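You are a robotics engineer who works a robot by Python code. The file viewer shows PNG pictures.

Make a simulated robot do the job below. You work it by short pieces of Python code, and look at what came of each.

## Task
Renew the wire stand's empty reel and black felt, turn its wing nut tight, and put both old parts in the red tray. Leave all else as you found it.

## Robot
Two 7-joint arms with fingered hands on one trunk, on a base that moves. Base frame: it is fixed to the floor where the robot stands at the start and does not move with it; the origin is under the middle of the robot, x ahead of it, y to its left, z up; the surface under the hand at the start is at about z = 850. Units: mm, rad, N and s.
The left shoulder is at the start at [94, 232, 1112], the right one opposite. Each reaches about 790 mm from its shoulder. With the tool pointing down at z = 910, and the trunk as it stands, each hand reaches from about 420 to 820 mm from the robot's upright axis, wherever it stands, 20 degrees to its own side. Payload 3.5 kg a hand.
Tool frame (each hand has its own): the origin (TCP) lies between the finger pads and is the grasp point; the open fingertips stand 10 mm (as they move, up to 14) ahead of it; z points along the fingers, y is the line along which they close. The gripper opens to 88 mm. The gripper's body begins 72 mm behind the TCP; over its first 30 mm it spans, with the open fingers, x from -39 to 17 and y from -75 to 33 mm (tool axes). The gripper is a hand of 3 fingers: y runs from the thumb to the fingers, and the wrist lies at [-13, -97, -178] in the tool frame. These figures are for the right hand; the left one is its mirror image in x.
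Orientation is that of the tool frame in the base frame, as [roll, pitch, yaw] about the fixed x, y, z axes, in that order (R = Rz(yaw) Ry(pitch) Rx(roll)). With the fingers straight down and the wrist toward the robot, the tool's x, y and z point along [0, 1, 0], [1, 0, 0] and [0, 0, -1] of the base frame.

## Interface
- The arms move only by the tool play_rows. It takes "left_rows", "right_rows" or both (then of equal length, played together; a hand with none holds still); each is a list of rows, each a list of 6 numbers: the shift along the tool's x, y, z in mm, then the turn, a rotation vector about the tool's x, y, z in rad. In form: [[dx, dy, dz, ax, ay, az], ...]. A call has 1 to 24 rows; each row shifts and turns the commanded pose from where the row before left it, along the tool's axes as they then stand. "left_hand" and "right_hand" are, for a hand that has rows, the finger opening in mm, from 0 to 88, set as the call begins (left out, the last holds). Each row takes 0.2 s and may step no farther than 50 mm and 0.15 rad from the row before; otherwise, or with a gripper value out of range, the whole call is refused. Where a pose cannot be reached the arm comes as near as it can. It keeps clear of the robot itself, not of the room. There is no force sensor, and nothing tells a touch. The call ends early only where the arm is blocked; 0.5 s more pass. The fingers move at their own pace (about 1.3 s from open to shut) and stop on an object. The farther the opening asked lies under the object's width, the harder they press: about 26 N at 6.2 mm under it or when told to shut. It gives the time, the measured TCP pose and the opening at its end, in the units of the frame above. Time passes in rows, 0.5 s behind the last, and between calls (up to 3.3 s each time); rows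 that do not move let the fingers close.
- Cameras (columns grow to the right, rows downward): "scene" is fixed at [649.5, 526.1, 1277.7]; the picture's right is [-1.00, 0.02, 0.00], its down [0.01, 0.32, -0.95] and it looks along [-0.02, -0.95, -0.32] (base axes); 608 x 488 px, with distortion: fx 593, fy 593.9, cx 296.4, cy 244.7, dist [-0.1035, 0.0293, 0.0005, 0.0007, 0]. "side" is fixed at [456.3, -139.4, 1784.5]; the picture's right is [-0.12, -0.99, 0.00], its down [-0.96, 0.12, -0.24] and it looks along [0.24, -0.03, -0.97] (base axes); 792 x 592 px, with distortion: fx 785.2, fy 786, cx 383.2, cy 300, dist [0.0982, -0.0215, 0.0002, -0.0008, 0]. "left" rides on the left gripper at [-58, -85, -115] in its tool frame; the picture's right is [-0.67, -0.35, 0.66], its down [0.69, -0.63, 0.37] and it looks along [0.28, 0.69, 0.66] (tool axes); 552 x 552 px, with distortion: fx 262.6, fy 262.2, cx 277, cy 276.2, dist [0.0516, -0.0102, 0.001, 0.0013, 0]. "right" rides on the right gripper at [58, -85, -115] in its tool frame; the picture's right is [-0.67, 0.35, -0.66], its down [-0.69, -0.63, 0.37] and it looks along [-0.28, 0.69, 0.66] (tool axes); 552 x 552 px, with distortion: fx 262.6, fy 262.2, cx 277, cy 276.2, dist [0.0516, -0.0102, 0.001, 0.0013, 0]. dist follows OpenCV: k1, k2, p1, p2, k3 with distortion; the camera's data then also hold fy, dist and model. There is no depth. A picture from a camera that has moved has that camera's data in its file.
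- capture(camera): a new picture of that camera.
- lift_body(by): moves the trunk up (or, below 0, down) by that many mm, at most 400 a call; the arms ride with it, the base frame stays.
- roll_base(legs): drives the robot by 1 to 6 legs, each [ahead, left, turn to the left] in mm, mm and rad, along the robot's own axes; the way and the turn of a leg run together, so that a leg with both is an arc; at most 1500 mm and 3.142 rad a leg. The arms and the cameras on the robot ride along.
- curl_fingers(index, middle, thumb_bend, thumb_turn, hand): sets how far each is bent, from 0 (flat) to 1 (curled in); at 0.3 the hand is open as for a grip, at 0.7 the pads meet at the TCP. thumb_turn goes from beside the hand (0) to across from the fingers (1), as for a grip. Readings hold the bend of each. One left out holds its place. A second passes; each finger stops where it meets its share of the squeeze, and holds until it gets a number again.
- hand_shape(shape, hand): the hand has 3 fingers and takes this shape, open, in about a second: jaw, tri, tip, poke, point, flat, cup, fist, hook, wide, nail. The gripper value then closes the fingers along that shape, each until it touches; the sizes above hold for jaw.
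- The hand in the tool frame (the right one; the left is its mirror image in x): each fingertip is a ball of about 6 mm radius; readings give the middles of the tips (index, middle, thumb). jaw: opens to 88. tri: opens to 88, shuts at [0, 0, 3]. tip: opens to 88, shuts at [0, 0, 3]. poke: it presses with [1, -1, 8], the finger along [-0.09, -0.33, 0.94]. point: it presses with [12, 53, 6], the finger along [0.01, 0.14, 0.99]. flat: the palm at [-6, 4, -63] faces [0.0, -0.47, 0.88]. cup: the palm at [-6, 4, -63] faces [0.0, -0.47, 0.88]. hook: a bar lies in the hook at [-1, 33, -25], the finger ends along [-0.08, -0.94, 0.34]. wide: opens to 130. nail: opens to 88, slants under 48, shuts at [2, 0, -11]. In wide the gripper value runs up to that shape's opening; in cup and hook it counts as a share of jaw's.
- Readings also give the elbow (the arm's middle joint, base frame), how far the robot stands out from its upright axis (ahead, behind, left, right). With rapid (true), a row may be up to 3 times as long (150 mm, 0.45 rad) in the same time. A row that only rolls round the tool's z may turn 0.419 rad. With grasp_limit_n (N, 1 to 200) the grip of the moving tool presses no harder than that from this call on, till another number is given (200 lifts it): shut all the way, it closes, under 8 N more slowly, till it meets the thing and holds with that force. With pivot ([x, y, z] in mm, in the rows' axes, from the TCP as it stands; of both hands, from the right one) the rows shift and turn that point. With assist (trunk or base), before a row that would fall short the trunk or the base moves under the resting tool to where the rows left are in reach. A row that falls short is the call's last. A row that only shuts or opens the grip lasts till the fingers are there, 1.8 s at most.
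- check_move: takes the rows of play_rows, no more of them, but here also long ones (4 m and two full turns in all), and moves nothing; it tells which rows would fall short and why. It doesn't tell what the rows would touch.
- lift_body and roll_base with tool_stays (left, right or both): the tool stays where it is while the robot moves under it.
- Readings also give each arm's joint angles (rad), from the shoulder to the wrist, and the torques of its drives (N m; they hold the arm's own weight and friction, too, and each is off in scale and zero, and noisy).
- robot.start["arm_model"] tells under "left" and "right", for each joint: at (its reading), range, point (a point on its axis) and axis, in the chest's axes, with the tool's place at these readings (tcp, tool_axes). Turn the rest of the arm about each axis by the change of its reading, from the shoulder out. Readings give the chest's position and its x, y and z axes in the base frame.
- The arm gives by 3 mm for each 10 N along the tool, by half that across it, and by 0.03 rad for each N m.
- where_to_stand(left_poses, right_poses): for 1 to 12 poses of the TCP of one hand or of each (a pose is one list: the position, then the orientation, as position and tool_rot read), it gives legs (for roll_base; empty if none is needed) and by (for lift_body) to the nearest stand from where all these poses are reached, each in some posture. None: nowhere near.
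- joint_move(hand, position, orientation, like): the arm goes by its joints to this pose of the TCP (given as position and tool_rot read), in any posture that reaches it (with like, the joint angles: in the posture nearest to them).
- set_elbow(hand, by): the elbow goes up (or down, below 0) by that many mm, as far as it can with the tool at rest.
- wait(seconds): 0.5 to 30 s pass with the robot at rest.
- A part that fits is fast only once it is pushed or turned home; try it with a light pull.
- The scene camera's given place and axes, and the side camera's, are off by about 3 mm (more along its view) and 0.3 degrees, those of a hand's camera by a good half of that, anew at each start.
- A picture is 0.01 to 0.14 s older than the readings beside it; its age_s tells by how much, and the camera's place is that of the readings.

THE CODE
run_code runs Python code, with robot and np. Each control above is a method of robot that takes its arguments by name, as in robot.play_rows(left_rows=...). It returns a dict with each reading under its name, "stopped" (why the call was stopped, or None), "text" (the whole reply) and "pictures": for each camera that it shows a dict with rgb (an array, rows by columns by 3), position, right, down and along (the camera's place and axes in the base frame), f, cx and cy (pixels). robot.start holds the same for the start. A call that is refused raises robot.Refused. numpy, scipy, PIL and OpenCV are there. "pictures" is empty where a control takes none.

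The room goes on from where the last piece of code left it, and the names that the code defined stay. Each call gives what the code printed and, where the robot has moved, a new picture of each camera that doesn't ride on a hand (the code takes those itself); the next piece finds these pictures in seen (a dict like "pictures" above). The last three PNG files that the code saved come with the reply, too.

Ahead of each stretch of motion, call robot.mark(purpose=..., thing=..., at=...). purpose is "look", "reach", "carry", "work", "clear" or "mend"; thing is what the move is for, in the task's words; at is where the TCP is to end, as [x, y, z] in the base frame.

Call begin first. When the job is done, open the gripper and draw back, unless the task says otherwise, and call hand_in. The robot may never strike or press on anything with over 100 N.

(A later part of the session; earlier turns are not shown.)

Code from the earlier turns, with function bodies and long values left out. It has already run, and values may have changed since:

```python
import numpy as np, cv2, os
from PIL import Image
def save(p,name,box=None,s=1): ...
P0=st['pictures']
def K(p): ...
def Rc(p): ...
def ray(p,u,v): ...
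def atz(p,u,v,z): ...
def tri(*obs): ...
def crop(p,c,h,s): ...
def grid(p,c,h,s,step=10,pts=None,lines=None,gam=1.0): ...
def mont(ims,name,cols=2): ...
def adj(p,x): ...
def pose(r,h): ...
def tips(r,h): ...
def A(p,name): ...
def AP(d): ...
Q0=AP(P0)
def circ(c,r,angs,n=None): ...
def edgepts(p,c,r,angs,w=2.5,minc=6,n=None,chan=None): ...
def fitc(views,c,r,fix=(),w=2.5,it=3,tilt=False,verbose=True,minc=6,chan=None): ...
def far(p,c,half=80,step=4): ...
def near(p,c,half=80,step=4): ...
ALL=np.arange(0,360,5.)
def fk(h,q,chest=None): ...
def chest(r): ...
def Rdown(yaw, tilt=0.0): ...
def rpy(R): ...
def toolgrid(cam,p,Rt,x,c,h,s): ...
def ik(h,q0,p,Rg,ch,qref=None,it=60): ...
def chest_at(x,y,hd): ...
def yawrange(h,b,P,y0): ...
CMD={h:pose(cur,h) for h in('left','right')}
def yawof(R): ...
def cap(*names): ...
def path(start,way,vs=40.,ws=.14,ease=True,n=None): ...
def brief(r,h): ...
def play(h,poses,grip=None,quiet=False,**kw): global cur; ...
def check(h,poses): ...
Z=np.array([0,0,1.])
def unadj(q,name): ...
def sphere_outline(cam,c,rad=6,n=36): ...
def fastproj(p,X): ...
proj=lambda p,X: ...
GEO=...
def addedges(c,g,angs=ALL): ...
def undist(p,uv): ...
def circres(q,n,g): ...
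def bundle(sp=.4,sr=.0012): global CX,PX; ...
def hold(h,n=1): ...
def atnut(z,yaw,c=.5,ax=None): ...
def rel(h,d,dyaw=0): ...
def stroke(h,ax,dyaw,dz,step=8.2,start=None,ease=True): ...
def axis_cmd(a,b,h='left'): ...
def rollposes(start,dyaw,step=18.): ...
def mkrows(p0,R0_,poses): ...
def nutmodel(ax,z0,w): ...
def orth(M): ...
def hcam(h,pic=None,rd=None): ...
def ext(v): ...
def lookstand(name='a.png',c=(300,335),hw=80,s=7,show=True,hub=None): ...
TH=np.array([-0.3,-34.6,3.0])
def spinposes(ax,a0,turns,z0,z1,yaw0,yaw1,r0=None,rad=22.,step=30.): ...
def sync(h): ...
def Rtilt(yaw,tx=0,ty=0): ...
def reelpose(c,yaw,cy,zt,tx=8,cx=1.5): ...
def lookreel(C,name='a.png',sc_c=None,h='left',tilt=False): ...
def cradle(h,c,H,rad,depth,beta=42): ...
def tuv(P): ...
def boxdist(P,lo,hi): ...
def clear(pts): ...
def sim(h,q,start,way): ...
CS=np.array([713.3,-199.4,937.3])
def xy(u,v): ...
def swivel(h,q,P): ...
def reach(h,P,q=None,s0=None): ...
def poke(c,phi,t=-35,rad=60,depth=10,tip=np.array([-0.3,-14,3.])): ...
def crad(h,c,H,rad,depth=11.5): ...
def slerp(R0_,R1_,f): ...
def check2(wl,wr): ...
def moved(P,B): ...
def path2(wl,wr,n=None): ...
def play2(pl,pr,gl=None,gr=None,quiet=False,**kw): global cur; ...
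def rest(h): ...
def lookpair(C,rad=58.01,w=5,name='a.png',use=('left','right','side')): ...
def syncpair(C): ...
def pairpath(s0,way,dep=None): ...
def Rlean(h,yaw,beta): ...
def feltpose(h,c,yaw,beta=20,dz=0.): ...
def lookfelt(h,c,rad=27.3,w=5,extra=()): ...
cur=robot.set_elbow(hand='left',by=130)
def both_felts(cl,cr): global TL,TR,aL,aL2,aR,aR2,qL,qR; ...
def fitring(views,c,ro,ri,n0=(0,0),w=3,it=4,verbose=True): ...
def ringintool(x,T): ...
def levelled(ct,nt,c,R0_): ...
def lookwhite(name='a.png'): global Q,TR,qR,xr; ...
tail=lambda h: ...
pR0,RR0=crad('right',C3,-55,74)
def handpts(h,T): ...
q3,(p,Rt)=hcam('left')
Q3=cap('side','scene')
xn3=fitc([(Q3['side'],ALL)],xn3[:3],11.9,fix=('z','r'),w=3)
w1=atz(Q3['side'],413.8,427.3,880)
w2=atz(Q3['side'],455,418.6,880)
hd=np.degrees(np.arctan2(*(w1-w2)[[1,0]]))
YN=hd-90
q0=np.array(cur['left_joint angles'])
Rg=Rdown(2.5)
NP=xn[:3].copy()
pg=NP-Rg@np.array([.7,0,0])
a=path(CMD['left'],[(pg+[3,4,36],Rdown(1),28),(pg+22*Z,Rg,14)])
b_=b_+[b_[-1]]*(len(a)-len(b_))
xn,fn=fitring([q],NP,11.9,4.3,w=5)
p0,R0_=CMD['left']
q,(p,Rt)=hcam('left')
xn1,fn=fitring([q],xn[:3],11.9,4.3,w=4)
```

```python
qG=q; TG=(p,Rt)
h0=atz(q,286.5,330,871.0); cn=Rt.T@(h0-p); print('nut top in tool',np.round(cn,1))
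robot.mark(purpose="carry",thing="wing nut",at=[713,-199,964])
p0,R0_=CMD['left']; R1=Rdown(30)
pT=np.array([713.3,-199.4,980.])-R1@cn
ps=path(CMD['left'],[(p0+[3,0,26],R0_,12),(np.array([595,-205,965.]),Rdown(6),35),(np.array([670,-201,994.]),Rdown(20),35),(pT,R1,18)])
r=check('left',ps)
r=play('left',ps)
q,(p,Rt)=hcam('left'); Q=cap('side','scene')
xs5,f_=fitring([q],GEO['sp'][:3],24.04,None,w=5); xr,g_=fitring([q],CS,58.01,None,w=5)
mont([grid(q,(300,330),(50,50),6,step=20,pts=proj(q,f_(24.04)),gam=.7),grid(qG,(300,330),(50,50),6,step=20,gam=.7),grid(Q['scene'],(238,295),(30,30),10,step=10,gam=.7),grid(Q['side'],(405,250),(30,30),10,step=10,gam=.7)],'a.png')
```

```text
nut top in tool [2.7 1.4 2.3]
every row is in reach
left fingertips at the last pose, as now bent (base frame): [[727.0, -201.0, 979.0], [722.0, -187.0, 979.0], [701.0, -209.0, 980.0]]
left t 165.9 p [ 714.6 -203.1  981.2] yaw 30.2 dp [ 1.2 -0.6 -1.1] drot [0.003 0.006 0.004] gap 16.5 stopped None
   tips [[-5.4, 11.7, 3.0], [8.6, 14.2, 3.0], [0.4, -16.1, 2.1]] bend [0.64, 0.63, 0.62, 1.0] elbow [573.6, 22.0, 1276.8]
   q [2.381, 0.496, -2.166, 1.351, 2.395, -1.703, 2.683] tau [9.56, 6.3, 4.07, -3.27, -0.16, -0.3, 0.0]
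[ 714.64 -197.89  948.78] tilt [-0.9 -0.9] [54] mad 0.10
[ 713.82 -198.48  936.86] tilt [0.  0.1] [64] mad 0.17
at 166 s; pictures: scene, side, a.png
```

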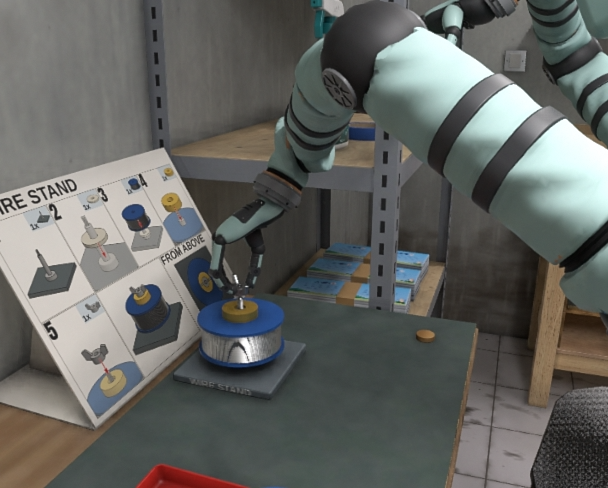

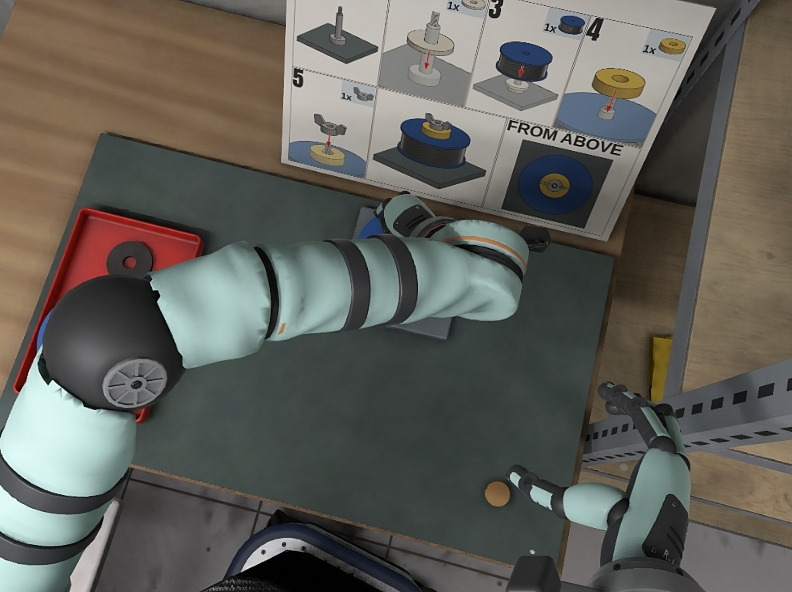

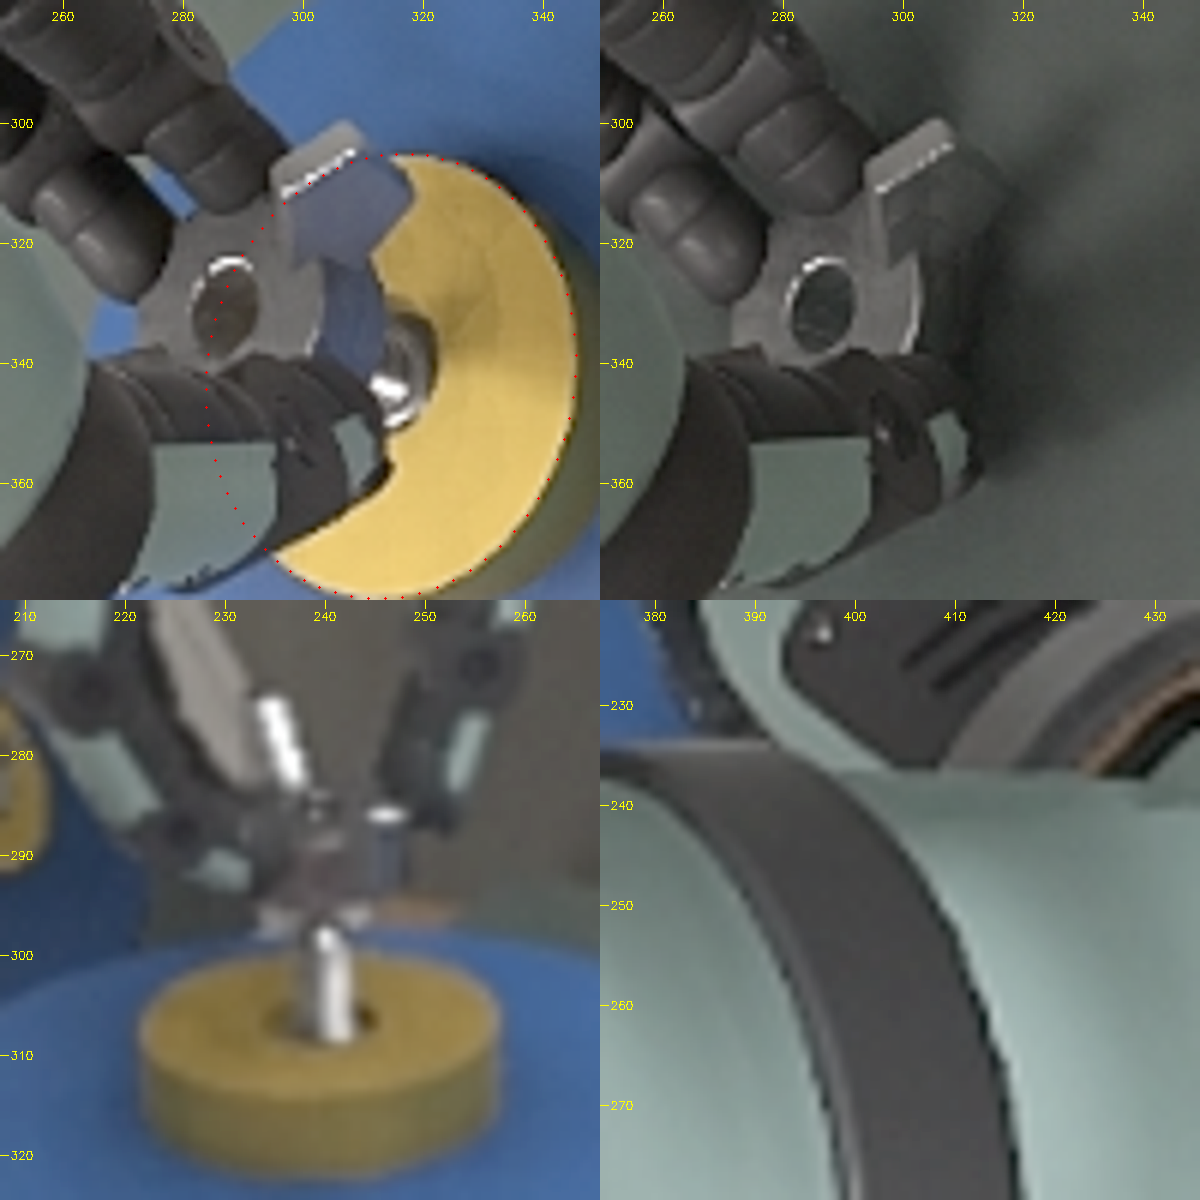

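```python
S_=[cap('scene')['scene'] for _ in range(4)]
sc=dict(S_[0]); sc['rgb']=np.mean([s['rgb'].astype(float) for s in S_],axis=0).astype(np.uint8)
print('scene spacer',end=' '); a_=fitc([(sc,np.r_[0:180:5])],[714.0,-199.5,949.1],24.04,fix=('r','y'),w=2.5)
a2=fitc([(sc,ALL)],[714.0,-199.5,949.1],24.04,fix=('r','y'),w=2)
axL=np.array([(xs5[0]+xr[0])/2-.2,(xs5[1]+xr[1])/2+.4,0]); print('axis in left cam frame',axL)
# wing height from the parked picture (Q2: nut at 528,-211)
for zt in (2.3,1,0,-1):
    o,d=ray(q,286.9,330.3); ot=Rt.T@(o-p); dt=Rt.T@d; c_=ot+dt*(zt-ot[2])/dt[2]; cb=p+Rt@c_
    rel_=cb-xs5[:3]; print(zt,np.round(c_,2),'rel spacer',np.round(rel_,2),'scene px hub top',np.round(proj(sc,a2[:3]+rel_)[0],1),'wing top +8',np.round(proj(sc,a2[:3]+rel_+8*Z)[0],1),'hub bottom near',np.round(proj(sc,a2[:3]+rel_+[0,11.9,-9.7])[0],1))
print('parked',np.round(proj(sc,np.array([568.7,-166,871.8]))[0],1),np.round(proj(sc,np.array([568.7,-166,879.8]))[0],1),np.round(proj(sc,np.array([568.7,-166+11.9,862.1]))[0],1))
Image.fromarray(grid(sc,(240,292),(25,25),20,step=5,gam=.7)).save('a.png')
```

```text
scene spacer [ 713.98 -199.5   949.35   24.04]  n [36] mad 0.06
[ 714.03 -199.5   949.32   24.04]  n [69] mad 0.08
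axis in left cam frame [ 714.032 -197.781    0.   ]
2.3 [2.58 1.08 2.3 ] rel spacer [-0.57 -2.73 29.75] scene px hub top [239.3 285.2] wing top +8 [239.1 279.6] hub bottom near [238.9 295.5]
1 [1.9  0.14 1.  ] rel spacer [-1.04 -3.8  31.05] scene px hub top [239.7 284. ] wing top +8 [239.5 278.3] hub bottom near [239.3 294.3]
0 [ 1.38 -0.59  0.  ] rel spacer [-1.39 -4.62 32.05] scene px hub top [240. 283.] wing top +8 [239.8 277.4] hub bottom near [239.6 293.3]
-1 [ 0.85 -1.31 -1.  ] rel spacer [-1.75 -5.44 33.05] scene px hub top [240.2 282.1] wing top +8 [240.  276.5] hub bottom near [239.8 292.4]
parked [349.1 369.5] [349.3 364.2] [349.8 380.5]
at 166 s; pictures: a.png
```

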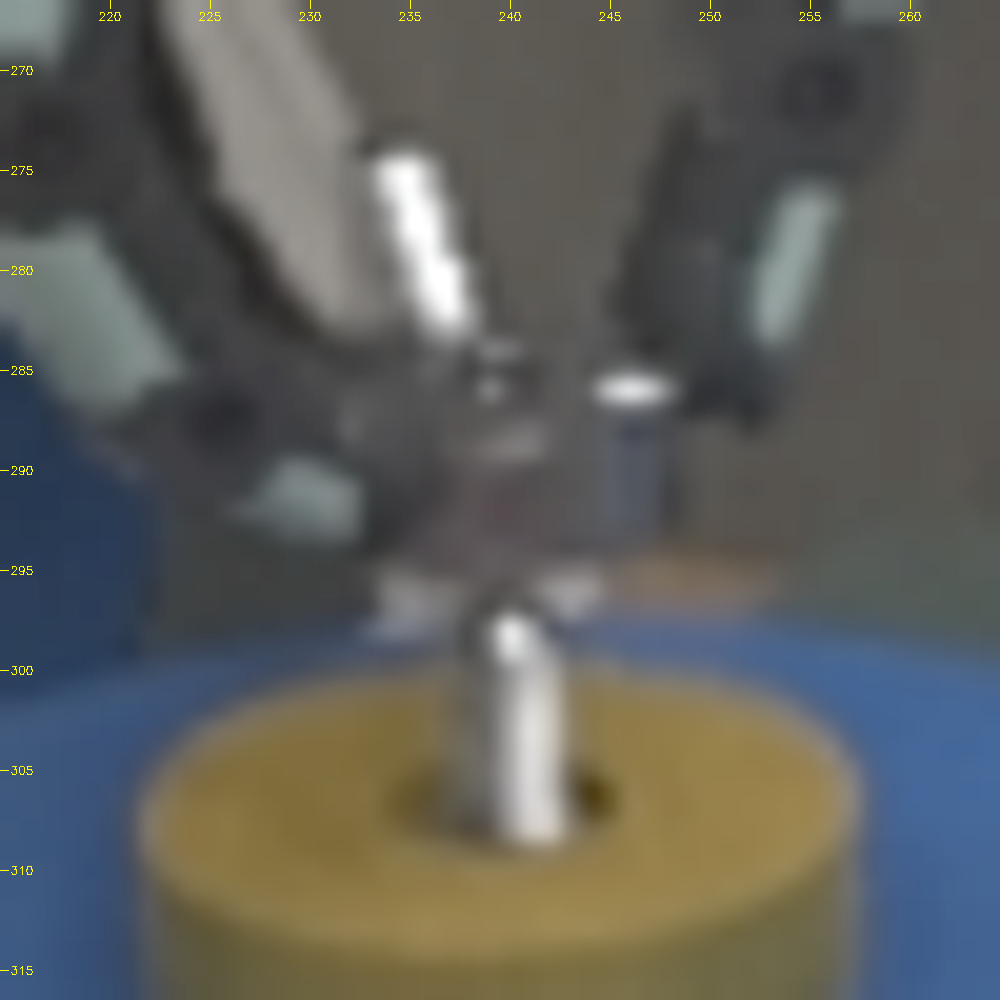

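```python
CNUT=np.array([2.55,1.05,2.3])
def nutrel(show=True,zt=2.3,px=None):
    q,(p,Rt)=hcam('left')
    a=fitc([(q,ALL)],[714,-199.5,949.1],24.04,fix=('r',),w=5,verbose=False); b=fitc([(q,ALL)],[713.1,-199.9,937.2],58.01,fix=('r',),w=5,verbose=False)
    st=((a[:3]+[-.5,.3,0])+(b[:3]+[.3,.5,12]))/2
    n_=p+Rt@CNUT
    print('spacer',np.round(a[:3],2),'reel',np.round(b[:3],2),'stud',np.round(st,2),'nut-stud',np.round(n_-st,2),'dp',np.round(p-CMD['left'][0],1),'tool tilt',np.round(np.degrees(Rt[:2,2]),1))
    if show:
        Q=cap('scene')
        mont([grid(q,(295,328),(40,40),7,step=20,pts=proj(q,np.vstack([circ(n_,4.3,ALL[::3]),circ(n_,11.9,ALL[::2])])),gam=.7),grid(Q['scene'],(240,298),(28,28),10,step=10,gam=.7)],'a.png')
    return q,(p,Rt),st,n_
q,(p,Rt),st,n_=nutrel(False)
p0,R0_=CMD['left']; d=st-n_
r=play('left',path(CMD['left'],[(p0+[d[0],d[1],-3.5],R0_,2.5)]))
q,(p,Rt),st,n_=nutrel()
```

```text
spacer [ 714.5  -198.2   949.05] reel [ 713.85 -198.45  936.82] stud [ 714.08 -197.93  948.94] nut-stud [-0.02 -2.73 29.59] dp [ 1.  -0.9 -1.5] tool tilt [-0.4  0.2]
left t 167.0 p [ 715.  -200.2  977.7] yaw 30.2 dp [ 1.6 -0.4 -1.1] drot [0.003 0.006 0.004] gap 16.5 stopped None
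   tips [[-5.4, 11.7, 3.0], [8.6, 14.2, 3.0], [0.4, -16.1, 2.1]] bend [0.64, 0.63, 0.62, 1.0] elbow [575.8, 27.2, 1273.9]
   q [2.379, 0.503, -2.169, 1.372, 2.382, -1.691, 2.691] tau [10.59, 6.38, 4.63, -2.81, -0.18, -0.29, 0.01]
spacer [ 714.53 -198.04  948.13] reel [ 713.66 -198.66  936.84] stud [ 713.99 -197.95  948.49] nut-stud [-0.02  0.49 26.62] dp [ 0.9 -0.4 -1.4] tool tilt [-0.3  0.2]
at 167 s; pictures: scene, side, a.png
```

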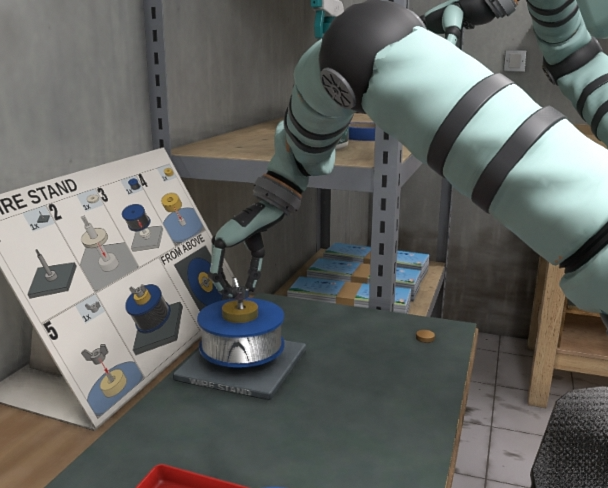

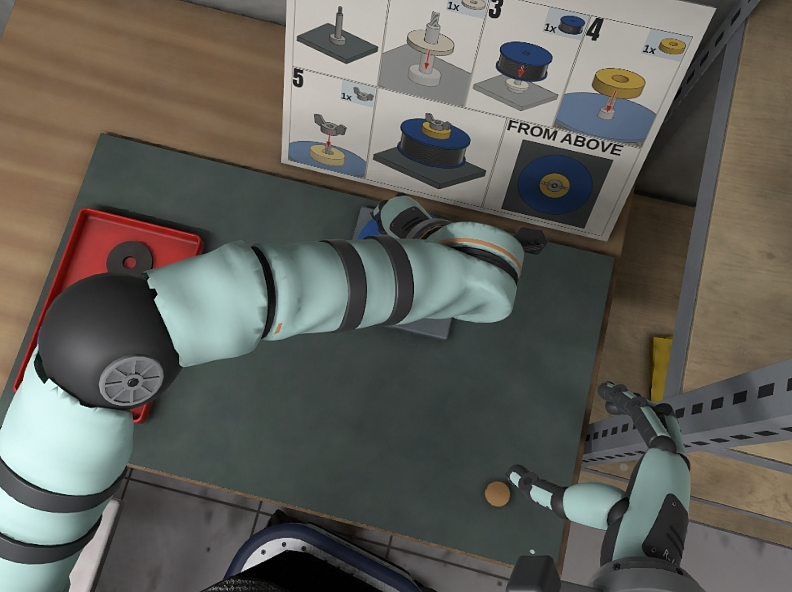

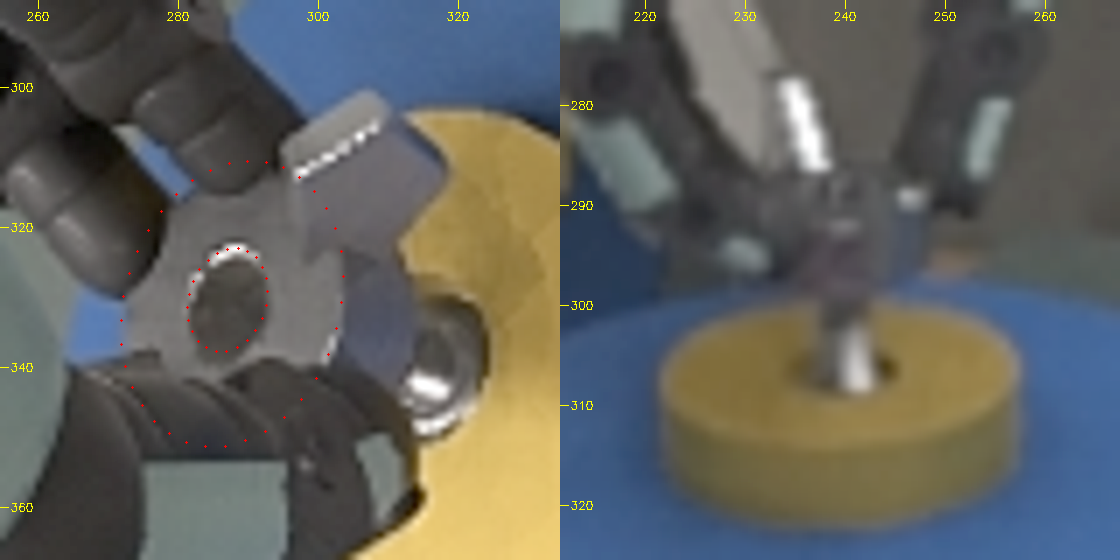

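```python
p0,R0_=CMD['left']
r=play('left',path(CMD['left'],[(p0+[0,-.4,-6.5],R0_,2.2)]))
q,(p,Rt),st,n_=nutrel()
```

```text
left t 168.0 p [ 714.5 -200.8  971.5] yaw 30.2 dp [ 1.1 -0.6 -0.8] drot [0.003 0.006 0.004] gap 16.3 stopped None
   tips [[-5.4, 11.7, 3.0], [8.6, 14.2, 3.0], [0.4, -16.1, 2.1]] bend [0.64, 0.63, 0.62, 1.0] elbow [576.8, 22.1, 1266.9]
   q [2.368, 0.497, -2.171, 1.37, 2.372, -1.681, 2.695] tau [10.08, 6.5, 4.63, -3.25, -0.25, -0.35, 0.04]
spacer [ 714.3  -198.48  948.6 ] reel [ 713.55 -198.87  936.73] stud [ 713.83 -198.28  948.66] nut-stud [ 0.17 -0.11 19.67] dp [ 0.9 -1.  -1.7] tool tilt [-0.3  0.1]
at 168 s; pictures: scene, side, a.png
```

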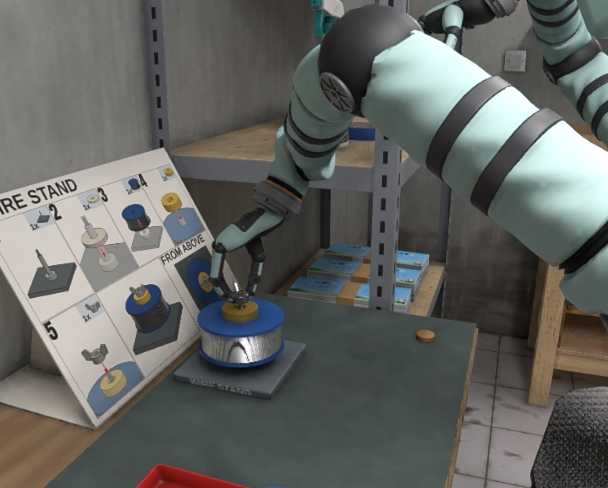

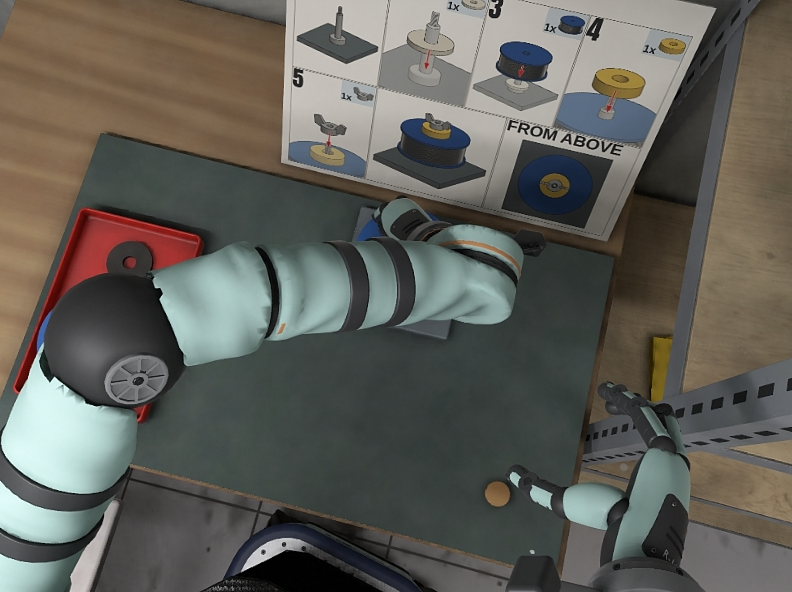

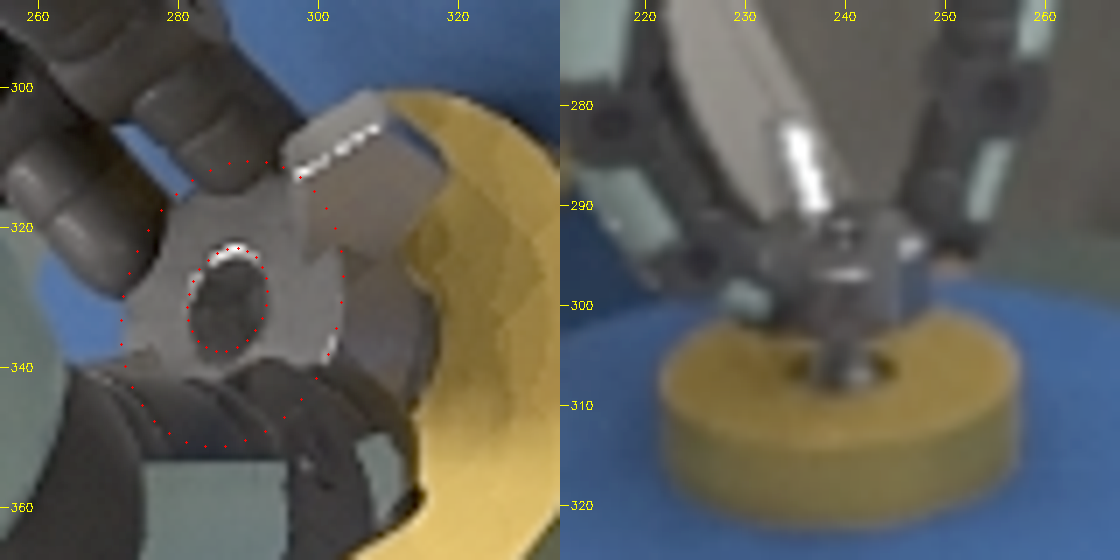

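```python
p0,R0_=CMD['left']
r=play('left',path(CMD['left'],[(p0+[0,0,-6.2],R0_,2.5)]),quiet=True)
q,(p,Rt),st,n_=nutrel(False)
print('gap',cur['left_opening'] if 'left_opening' in cur else '', cur['left_fingertips'])
robot.mark(purpose="work",thing="wing nut",at=[713,-199,965])
axc=CMD['left'][0]+CMD['left'][1]@CNUT
ps=stroke('left',axc,-172,-.7)
r=check('left',ps)
if 'every row' in r['text']:
    r=play('left',ps)
    q,(p,Rt),st,n_=nutrel()
```

```text
spacer [ 714.13 -198.6   947.95] reel [ 713.42 -198.84  935.77] stud [ 713.68 -198.32  947.86] nut-stud [ 0.28  0.31 14.2 ] dp [ 0.9 -0.6 -1.8] tool tilt [-0.3  0.1]
gap  [[-5.4, 11.7, 3.0], [8.6, 14.2, 3.0], [0.4, -16.1, 2.1]]
every row is in reach
left fingertips at the last pose, as now bent (base frame): [[701.0, -198.0, 962.0], [708.0, -210.0, 962.0], [726.0, -184.0, 963.0]]
left t 173.9 p [ 711.8 -195.3  965.1] yaw -142.1 dp [-0.5 -0.5 -0.3] drot [-0.006  0.004 -0.002] gap 16.9 stopped None
   tips [[-4.8, 13.6, 2.3], [10.1, 15.0, 3.0], [-0.3, -13.6, 2.0]] bend [0.64, 0.62, 0.62, 1.0] elbow [671.6, 114.6, 1103.7]
   q [1.632, 0.766, -1.063, 1.077, 2.67, -1.819, -0.665] tau [11.69, 8.82, 7.3, -1.19, -0.85, -0.2, -0.13]
spacer [ 712.64 -200.33  948.07] reel [ 711.84 -200.46  936.07] stud [ 712.14 -200.    948.07] nut-stud [-0.12  1.5  13.86] dp [-1.1 -1.1 -1.2] tool tilt [-0.3 -0.3]
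at 174 s; pictures: scene, side, a.png
```

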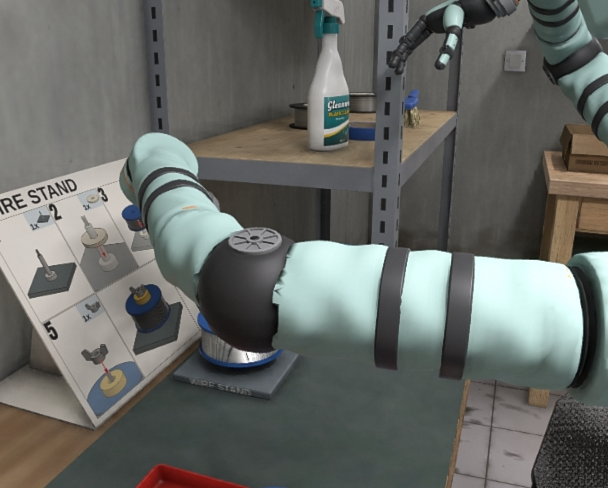

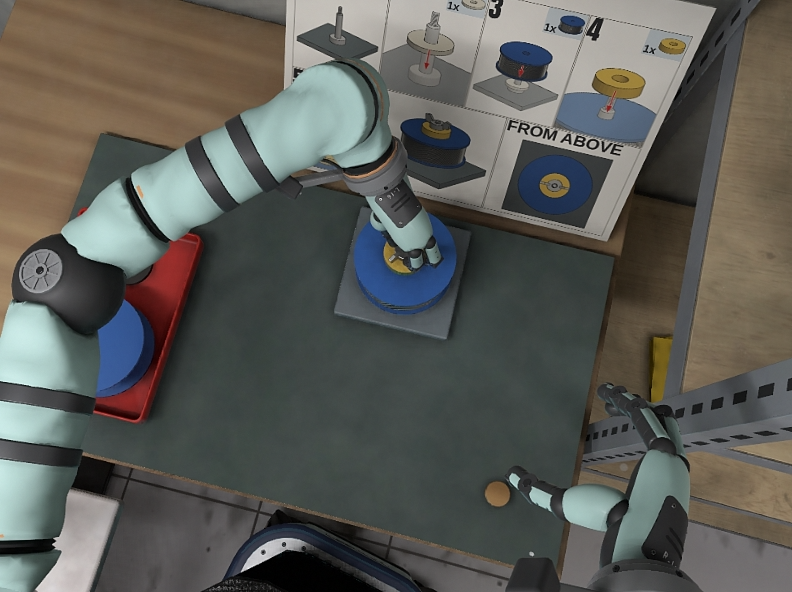

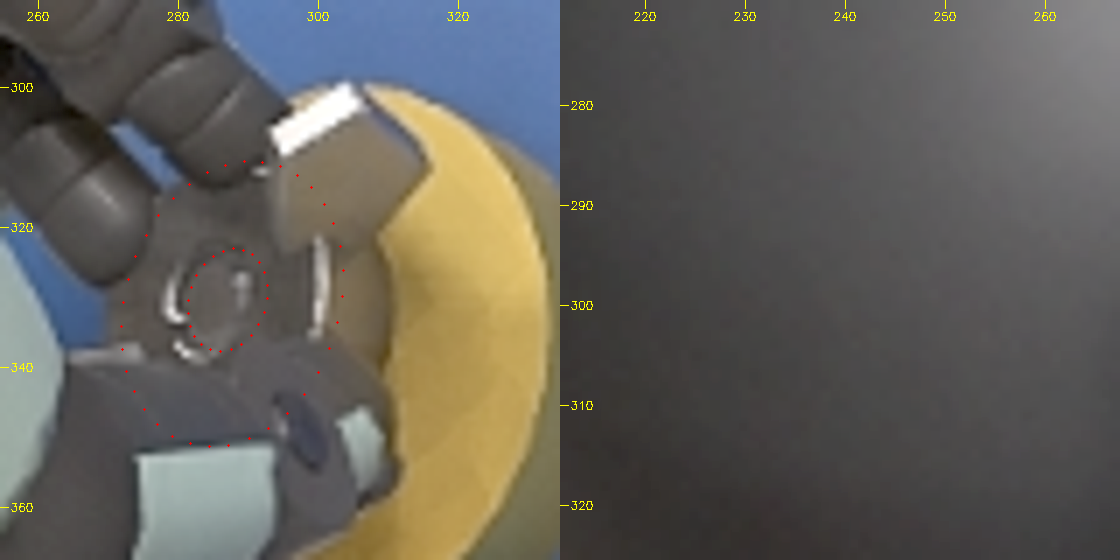

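```python
qB=q
p0,R0_=CMD['left']
r=play('left',path(CMD['left'],[(p0+[0,0,3.0],R0_,2)]))
q,(p,Rt),st,n_=nutrel(False)
mont([grid(qB,(295,328),(40,40),7,step=20,gam=.7),grid(q,(295,328),(40,40),7,step=20,gam=.7)],'a.png')
```

```text
left t 175.1 p [ 712.8 -194.8  965.9] yaw -142.1 dp [ 0.5 -0.  -2.5] drot [-0.003  0.005 -0.001] gap 17.0 stopped None
   tips [[-6.8, 12.5, 3.9], [8.6, 15.1, 3.4], [1.0, -13.8, 1.5]] bend [0.63, 0.62, 0.62, 1.0] elbow [671.7, 113.9, 1107.0]
   q [1.634, 0.766, -1.063, 1.079, 2.672, -1.822, -0.66] tau [12.68, 9.54, 8.86, -1.02, -0.14, 0.01, -0.06]
spacer [ 713.56 -199.84  948.26] reel [ 712.74 -199.83  936.5 ] stud [ 713.05 -199.44  948.38] nut-stud [ 0.25  1.34 14.89] dp [ 0.2 -0.7 -2.8] tool tilt [-0.3 -0.1]
at 175 s; pictures: scene, side, a.png
```

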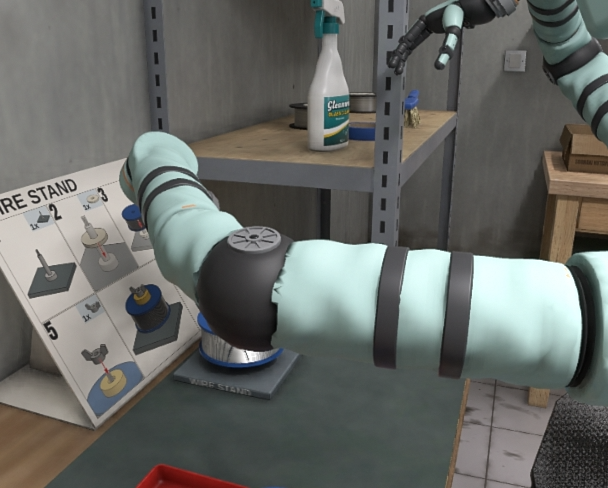

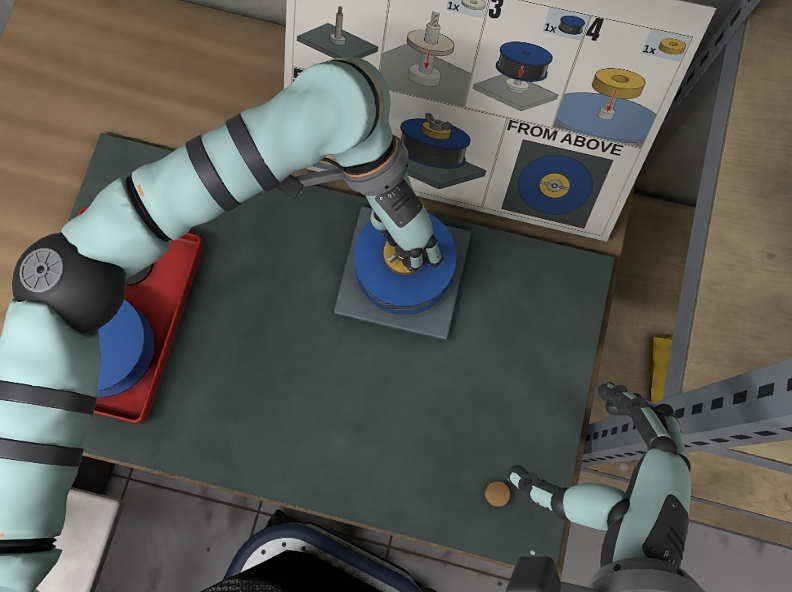

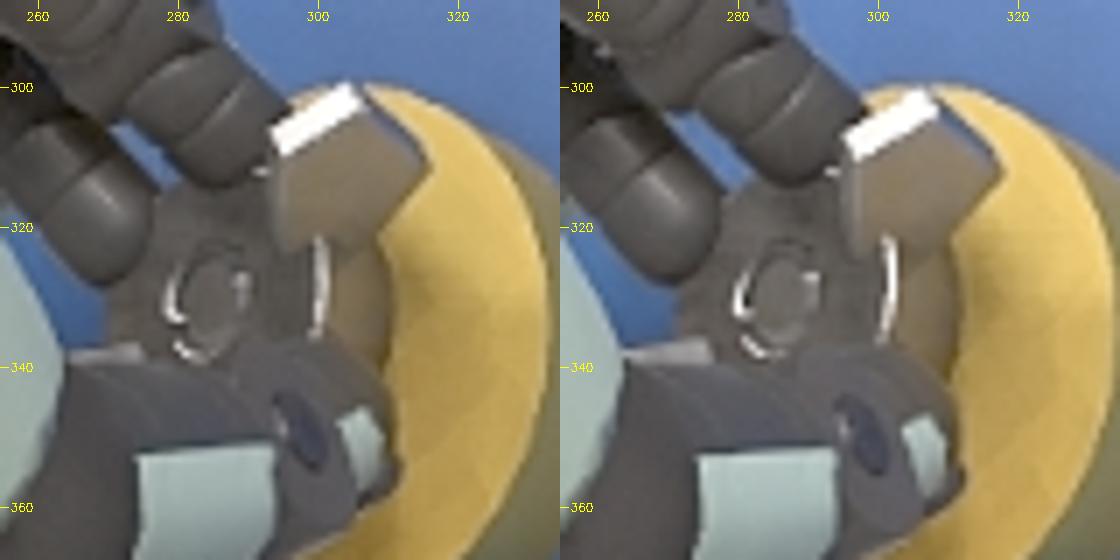

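```python
print('TH',TH)
robot.mark(purpose="work",thing="wing nut",at=[713,-199,966])
r=play('left',hold('left',1),grip=56,quiet=True)
q=sync('left'); p,Rt=CMD['left']; tp=p+Rt@np.array(cur['left_fingertips'][2]); AXN=np.array([713.3,-199.3,0])
a0=np.degrees(np.arctan2(tp[1]-AXN[1],tp[0]-AXN[0])); r0=np.hypot(*(tp-AXN)[:2]); print('thumb at',round(a0,1),round(r0,1),'tcp',np.round(p,1),cur['left_fingertips'])
q,a,b=lookstand(hub=13.8,show=False); qO=q
ps=spinposes(AXN,a0,-26/12,949.1+19.8,949.1+17.2,yawof(Rt),-46,r0=r0,rad=21.3)
print(len(ps)); r=check('left',ps[:24])
Image.fromarray(grid(q,(295,328),(50,50),8,step=20,gam=.7)).save('a.png')
```

```text
TH [ -0.3 -34.6   3. ]
thumb at 44.8 38.5 tcp [ 714.  -194.3  968. ] [[-5.0, 33.4, 2.5], [10.3, 34.0, 2.9], [-1.0, -34.6, 2.2]]
tcp [ 714.  -194.3  968. ] dp [0. 0. 0.] spacer [ 713.7 -200.1  948.7] reel [ 713.  -199.9  937.3] in tool [ 4.4  3.7 19.3] [ 3.8  4.1 18.7]
hub top over spacer 14.89
26
every row is in reach
left fingertips at the last pose, as now bent (base frame): [[772.0, -237.0, 964.0], [783.0, -226.0, 964.0], [727.0, -184.0, 965.0]]
at 177 s; pictures: scene, side, a.png
```

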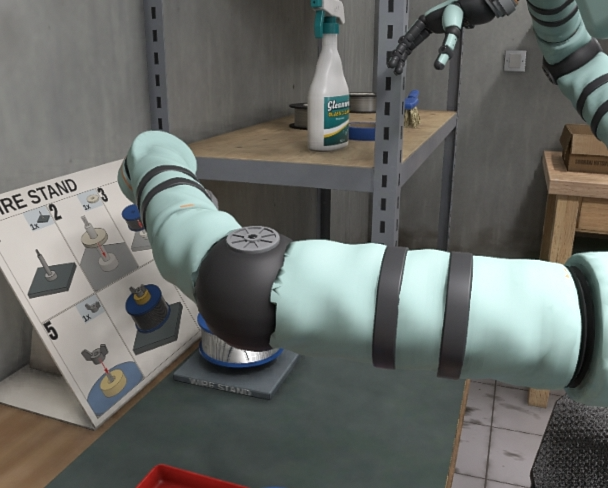

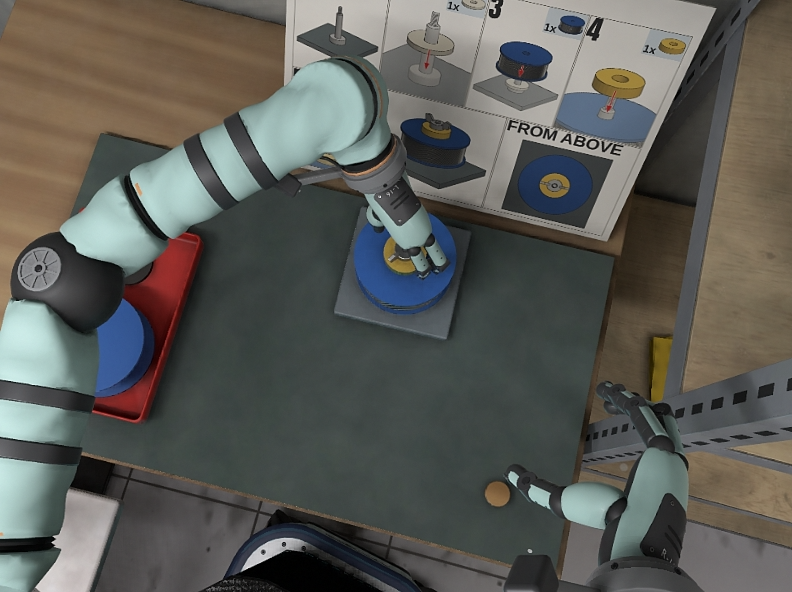

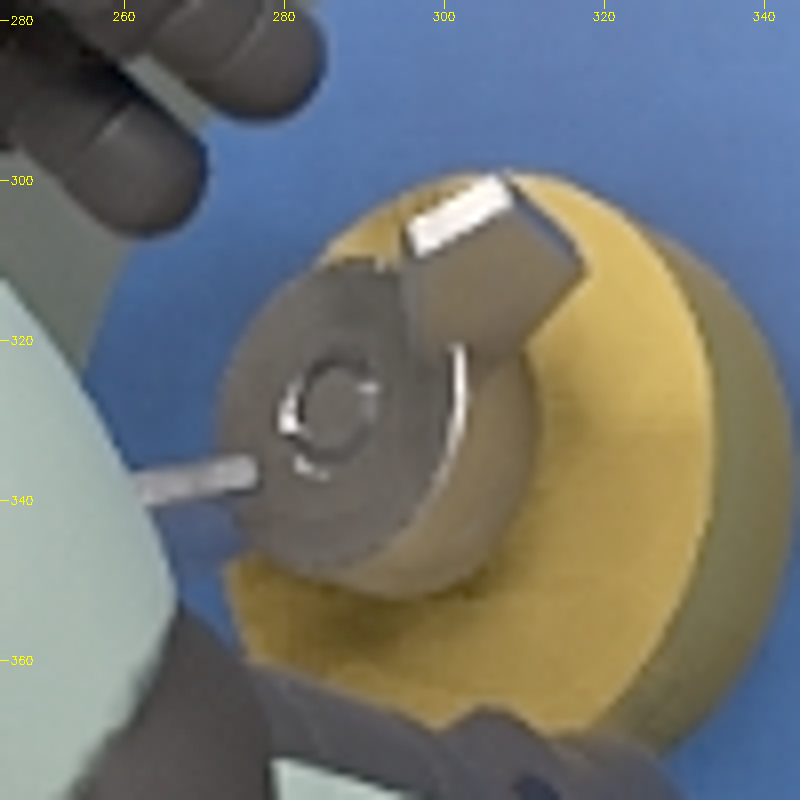

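```python
ps=spinposes(AXN,a0,-2,949.1+19.8,949.1+17.4,yawof(CMD['left'][1]),-46,r0=r0,rad=21.3)
r=play('left',ps)
def hubfit(q,hub,sp=None):
    a=fitc([(q,ALL)],[713.9,-199.7,949.1],24.04,fix=('r',),w=5,verbose=False); b=fitc([(q,ALL)],[713.1,-199.9,937.2],58.01,fix=('r',),w=5,verbose=False)
    st=((a[:3]+[-.5,.3,0])+(b[:3]+[.3,.5,12]))/2
    h=fitc([(q,ALL)],st+hub*Z,11.9,fix=('r',),w=3,verbose=False); h1=fitc([(q,ALL)],st+hub*Z,11.9,fix=('r','x','y'),w=3,verbose=False)
    print('spacer',np.round(a[:3],2),'reel',np.round(b[:3],2),'hub free',np.round(h[:3]-st,2),'hub z on axis %.2f'%(h1[2]-st[2])); return st,h,h1
hubfit(qO,14)
q,(p,Rt)=hcam('left'); st,h,h1=hubfit(q,11.5); Q=cap('side','scene')
cc=proj(q,h[:3])[0]
mont([grid(q,cc,(50,50),6,step=20,pts=proj(q,circ(h[:3],11.9,ALL[::2])),gam=.7),grid(Q['scene'],(240,298),(30,30),10,step=10,gam=.7),grid(Q['side'],(405,250),(30,30),10,step=10,gam=.7)],'a.png')
```

```text
left t 181.9 p [ 752.5 -207.6  967.2] yaw -45.8 dp [-0.2  1.4  0.7] drot [ 0.003 -0.004  0.003] gap 57.8 stopped None
   tips [[-5.0, 33.4, 2.5], [10.3, 34.0, 2.9], [1.7, -38.8, 2.0]] bend [0.44, 0.44, 0.43, 1.0] elbow [665.8, 155.6, 1177.3]
   q [1.866, 0.969, -1.508, 1.62, 1.606, -1.199, 1.307] tau [10.08, 5.89, 8.56, -1.49, -0.48, 0.01, 0.03]
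spacer [ 713.72 -200.06  948.74] reel [ 713.   -199.85  937.29] hub free [-0.24 -0.91 13.78] hub z on axis 14.75
spacer [ 714.88 -198.85  948.85] reel [ 713.97 -199.08  937.08] hub free [ 1.09 -0.36 10.38] hub z on axis 12.20
at 183 s; pictures: scene, side, a.png
```

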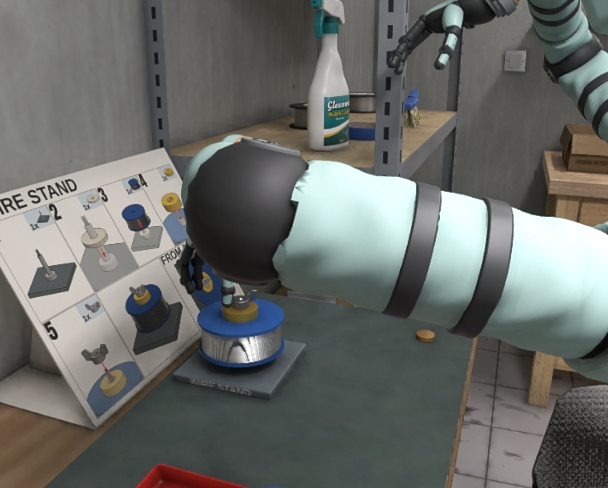

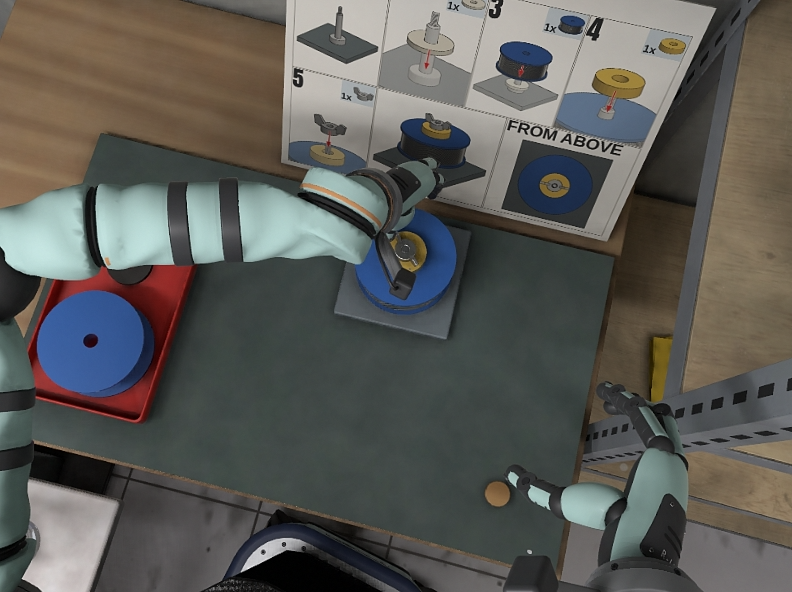

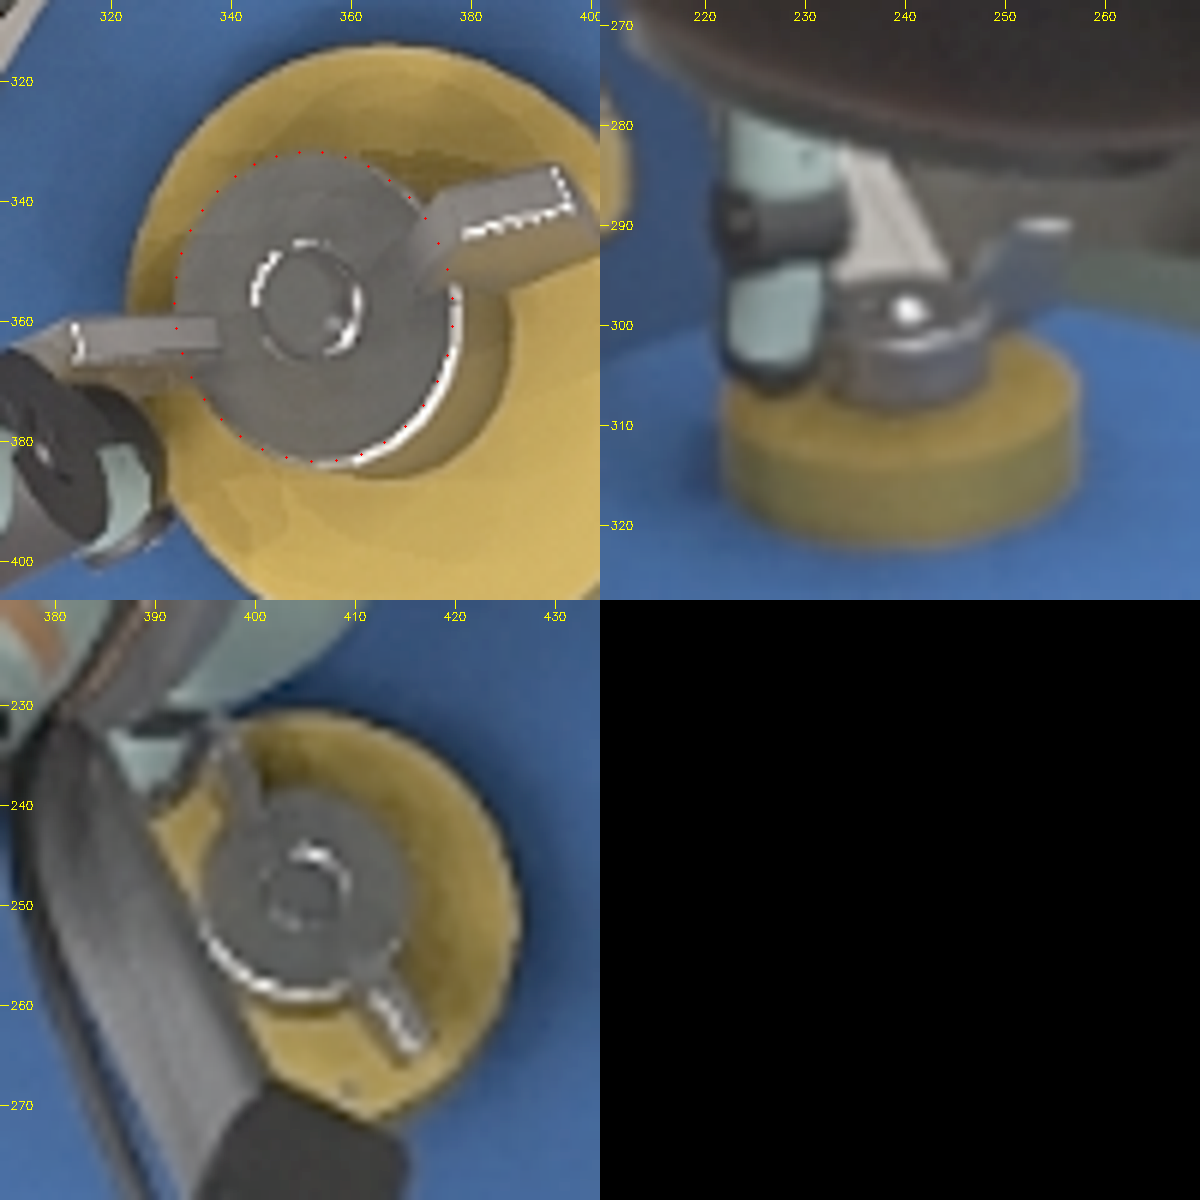

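```python
def avgcap(n,k=4):
    S_=[cap(n)[n] for _ in range(k)]; sc=dict(S_[0]); sc['rgb']=np.mean([s['rgb'].astype(float) for s in S_],axis=0).astype(np.uint8); return sc
sd=avgcap('side'); sc=avgcap('scene')
print('side spacer',end=' '); sa=fitc([(sd,ALL)],[713.9,-199.7,949.11],24.04,fix=('r','z'),w=2)
print('side hub',end=' '); sh=fitc([(sd,ALL)],[713.3,-199.4,960.3],11.9,fix=('r','z'),w=2)
# triangulate hub centre: side ray + left ray, both relative to the spacer
us=proj(sd,sh[:3])[0]; aL=fitc([(q,ALL)],[713.9,-199.7,949.1],24.04,fix=('r',),w=4,verbose=False)
uL=proj(q,h[:3])[0]
o1,d1=ray(sd,*us); o2,d2=ray(q,*uL); o1=o1-sa[:3]; o2=o2-aL[:3]
M1=np.eye(3)-np.outer(d1,d1); M2=np.eye(3)-np.outer(d2,d2); X=np.linalg.solve(M1+M2,M1@o1+M2@o2); print('hub rel spacer',np.round(X,2),np.round(M1@(X-o1),2))
w1=atz(sd,416.3,264.5,969); print('wing heading',np.degrees(np.arctan2(*(w1-sh[:3])[[1,0]])))
pts=np.vstack([proj(sc,circ([713.4,-199.3,949.32+11.2],11.9,ALL[::3])),proj(sc,circ([713.4,-199.3,949.32+1.5],11.9,np.r_[0:180:15]))])
mont([grid(sc,(240,302),(20,20),15,step=5,pts=pts,gam=.7),grid(sc,(240,302),(20,20),15,step=5,gam=.7)],'a.png')
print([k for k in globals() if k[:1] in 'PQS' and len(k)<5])
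```

```text
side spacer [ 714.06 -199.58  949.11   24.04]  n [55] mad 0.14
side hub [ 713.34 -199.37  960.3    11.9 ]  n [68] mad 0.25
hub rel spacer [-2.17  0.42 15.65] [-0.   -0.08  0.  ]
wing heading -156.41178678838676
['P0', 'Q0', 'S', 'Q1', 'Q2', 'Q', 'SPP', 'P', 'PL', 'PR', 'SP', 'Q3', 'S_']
at 183 s; pictures: a.png
```

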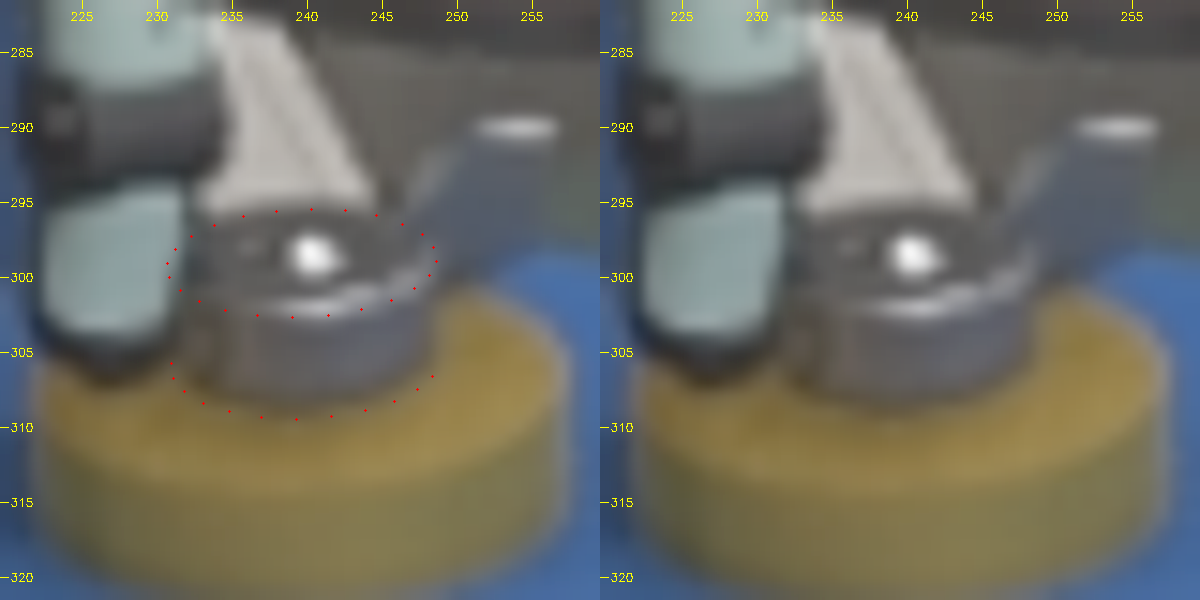

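```python
s0=A(robot.start['pictures']['scene'],'scene') if 'scene' in robot.start.get('pictures',{}) else None
print(type(P0),type(Q0), list(P0.keys())[:5] if isinstance(P0,dict) else '', list(Q0.keys())[:5] if isinstance(Q0,dict) else '')
if s0 is None: s0=P0['scene']
mont([grid(s0,(240,302),(20,20),15,step=5,pts=pts,gam=.7),grid(sc,(240,302),(20,20),15,step=5,pts=pts,gam=.7)],'a.png')
for nm,im in(('start',s0),('now',sc)):
    print(nm,np.round(im['rgb'][292:316,238:242].astype(float).mean(1)@[1,0,-1]).astype(int))
    print(nm,np.round(im['rgb'][292:316,238:242].astype(float).mean((1,2))).astype(int))
```

```text
<class 'dict'> <class 'dict'> ['scene', 'right', 'left', 'side'] ['scene', 'right', 'left', 'side']
start [11 11 10 10  7  3  0  0  0  0  0  0  0  0  2  4  8 15 30 50 63 66 62 53]
start [159 158 158 154 114  81 152 158 132  99  69  96 129  76  69  70  61  48  47  79  84  87  85  75]
now [12 11  9  7  4  2  1  1  1  0 -1 -1  0  1  3  6 16 34 52 64 70 70 65 58]
now [152 154 153 102  60  73 146 146  85  68 127  75  58  60  62  61  54  56  69  73  79  85  84  77]
at 183 s; pictures: a.png
```

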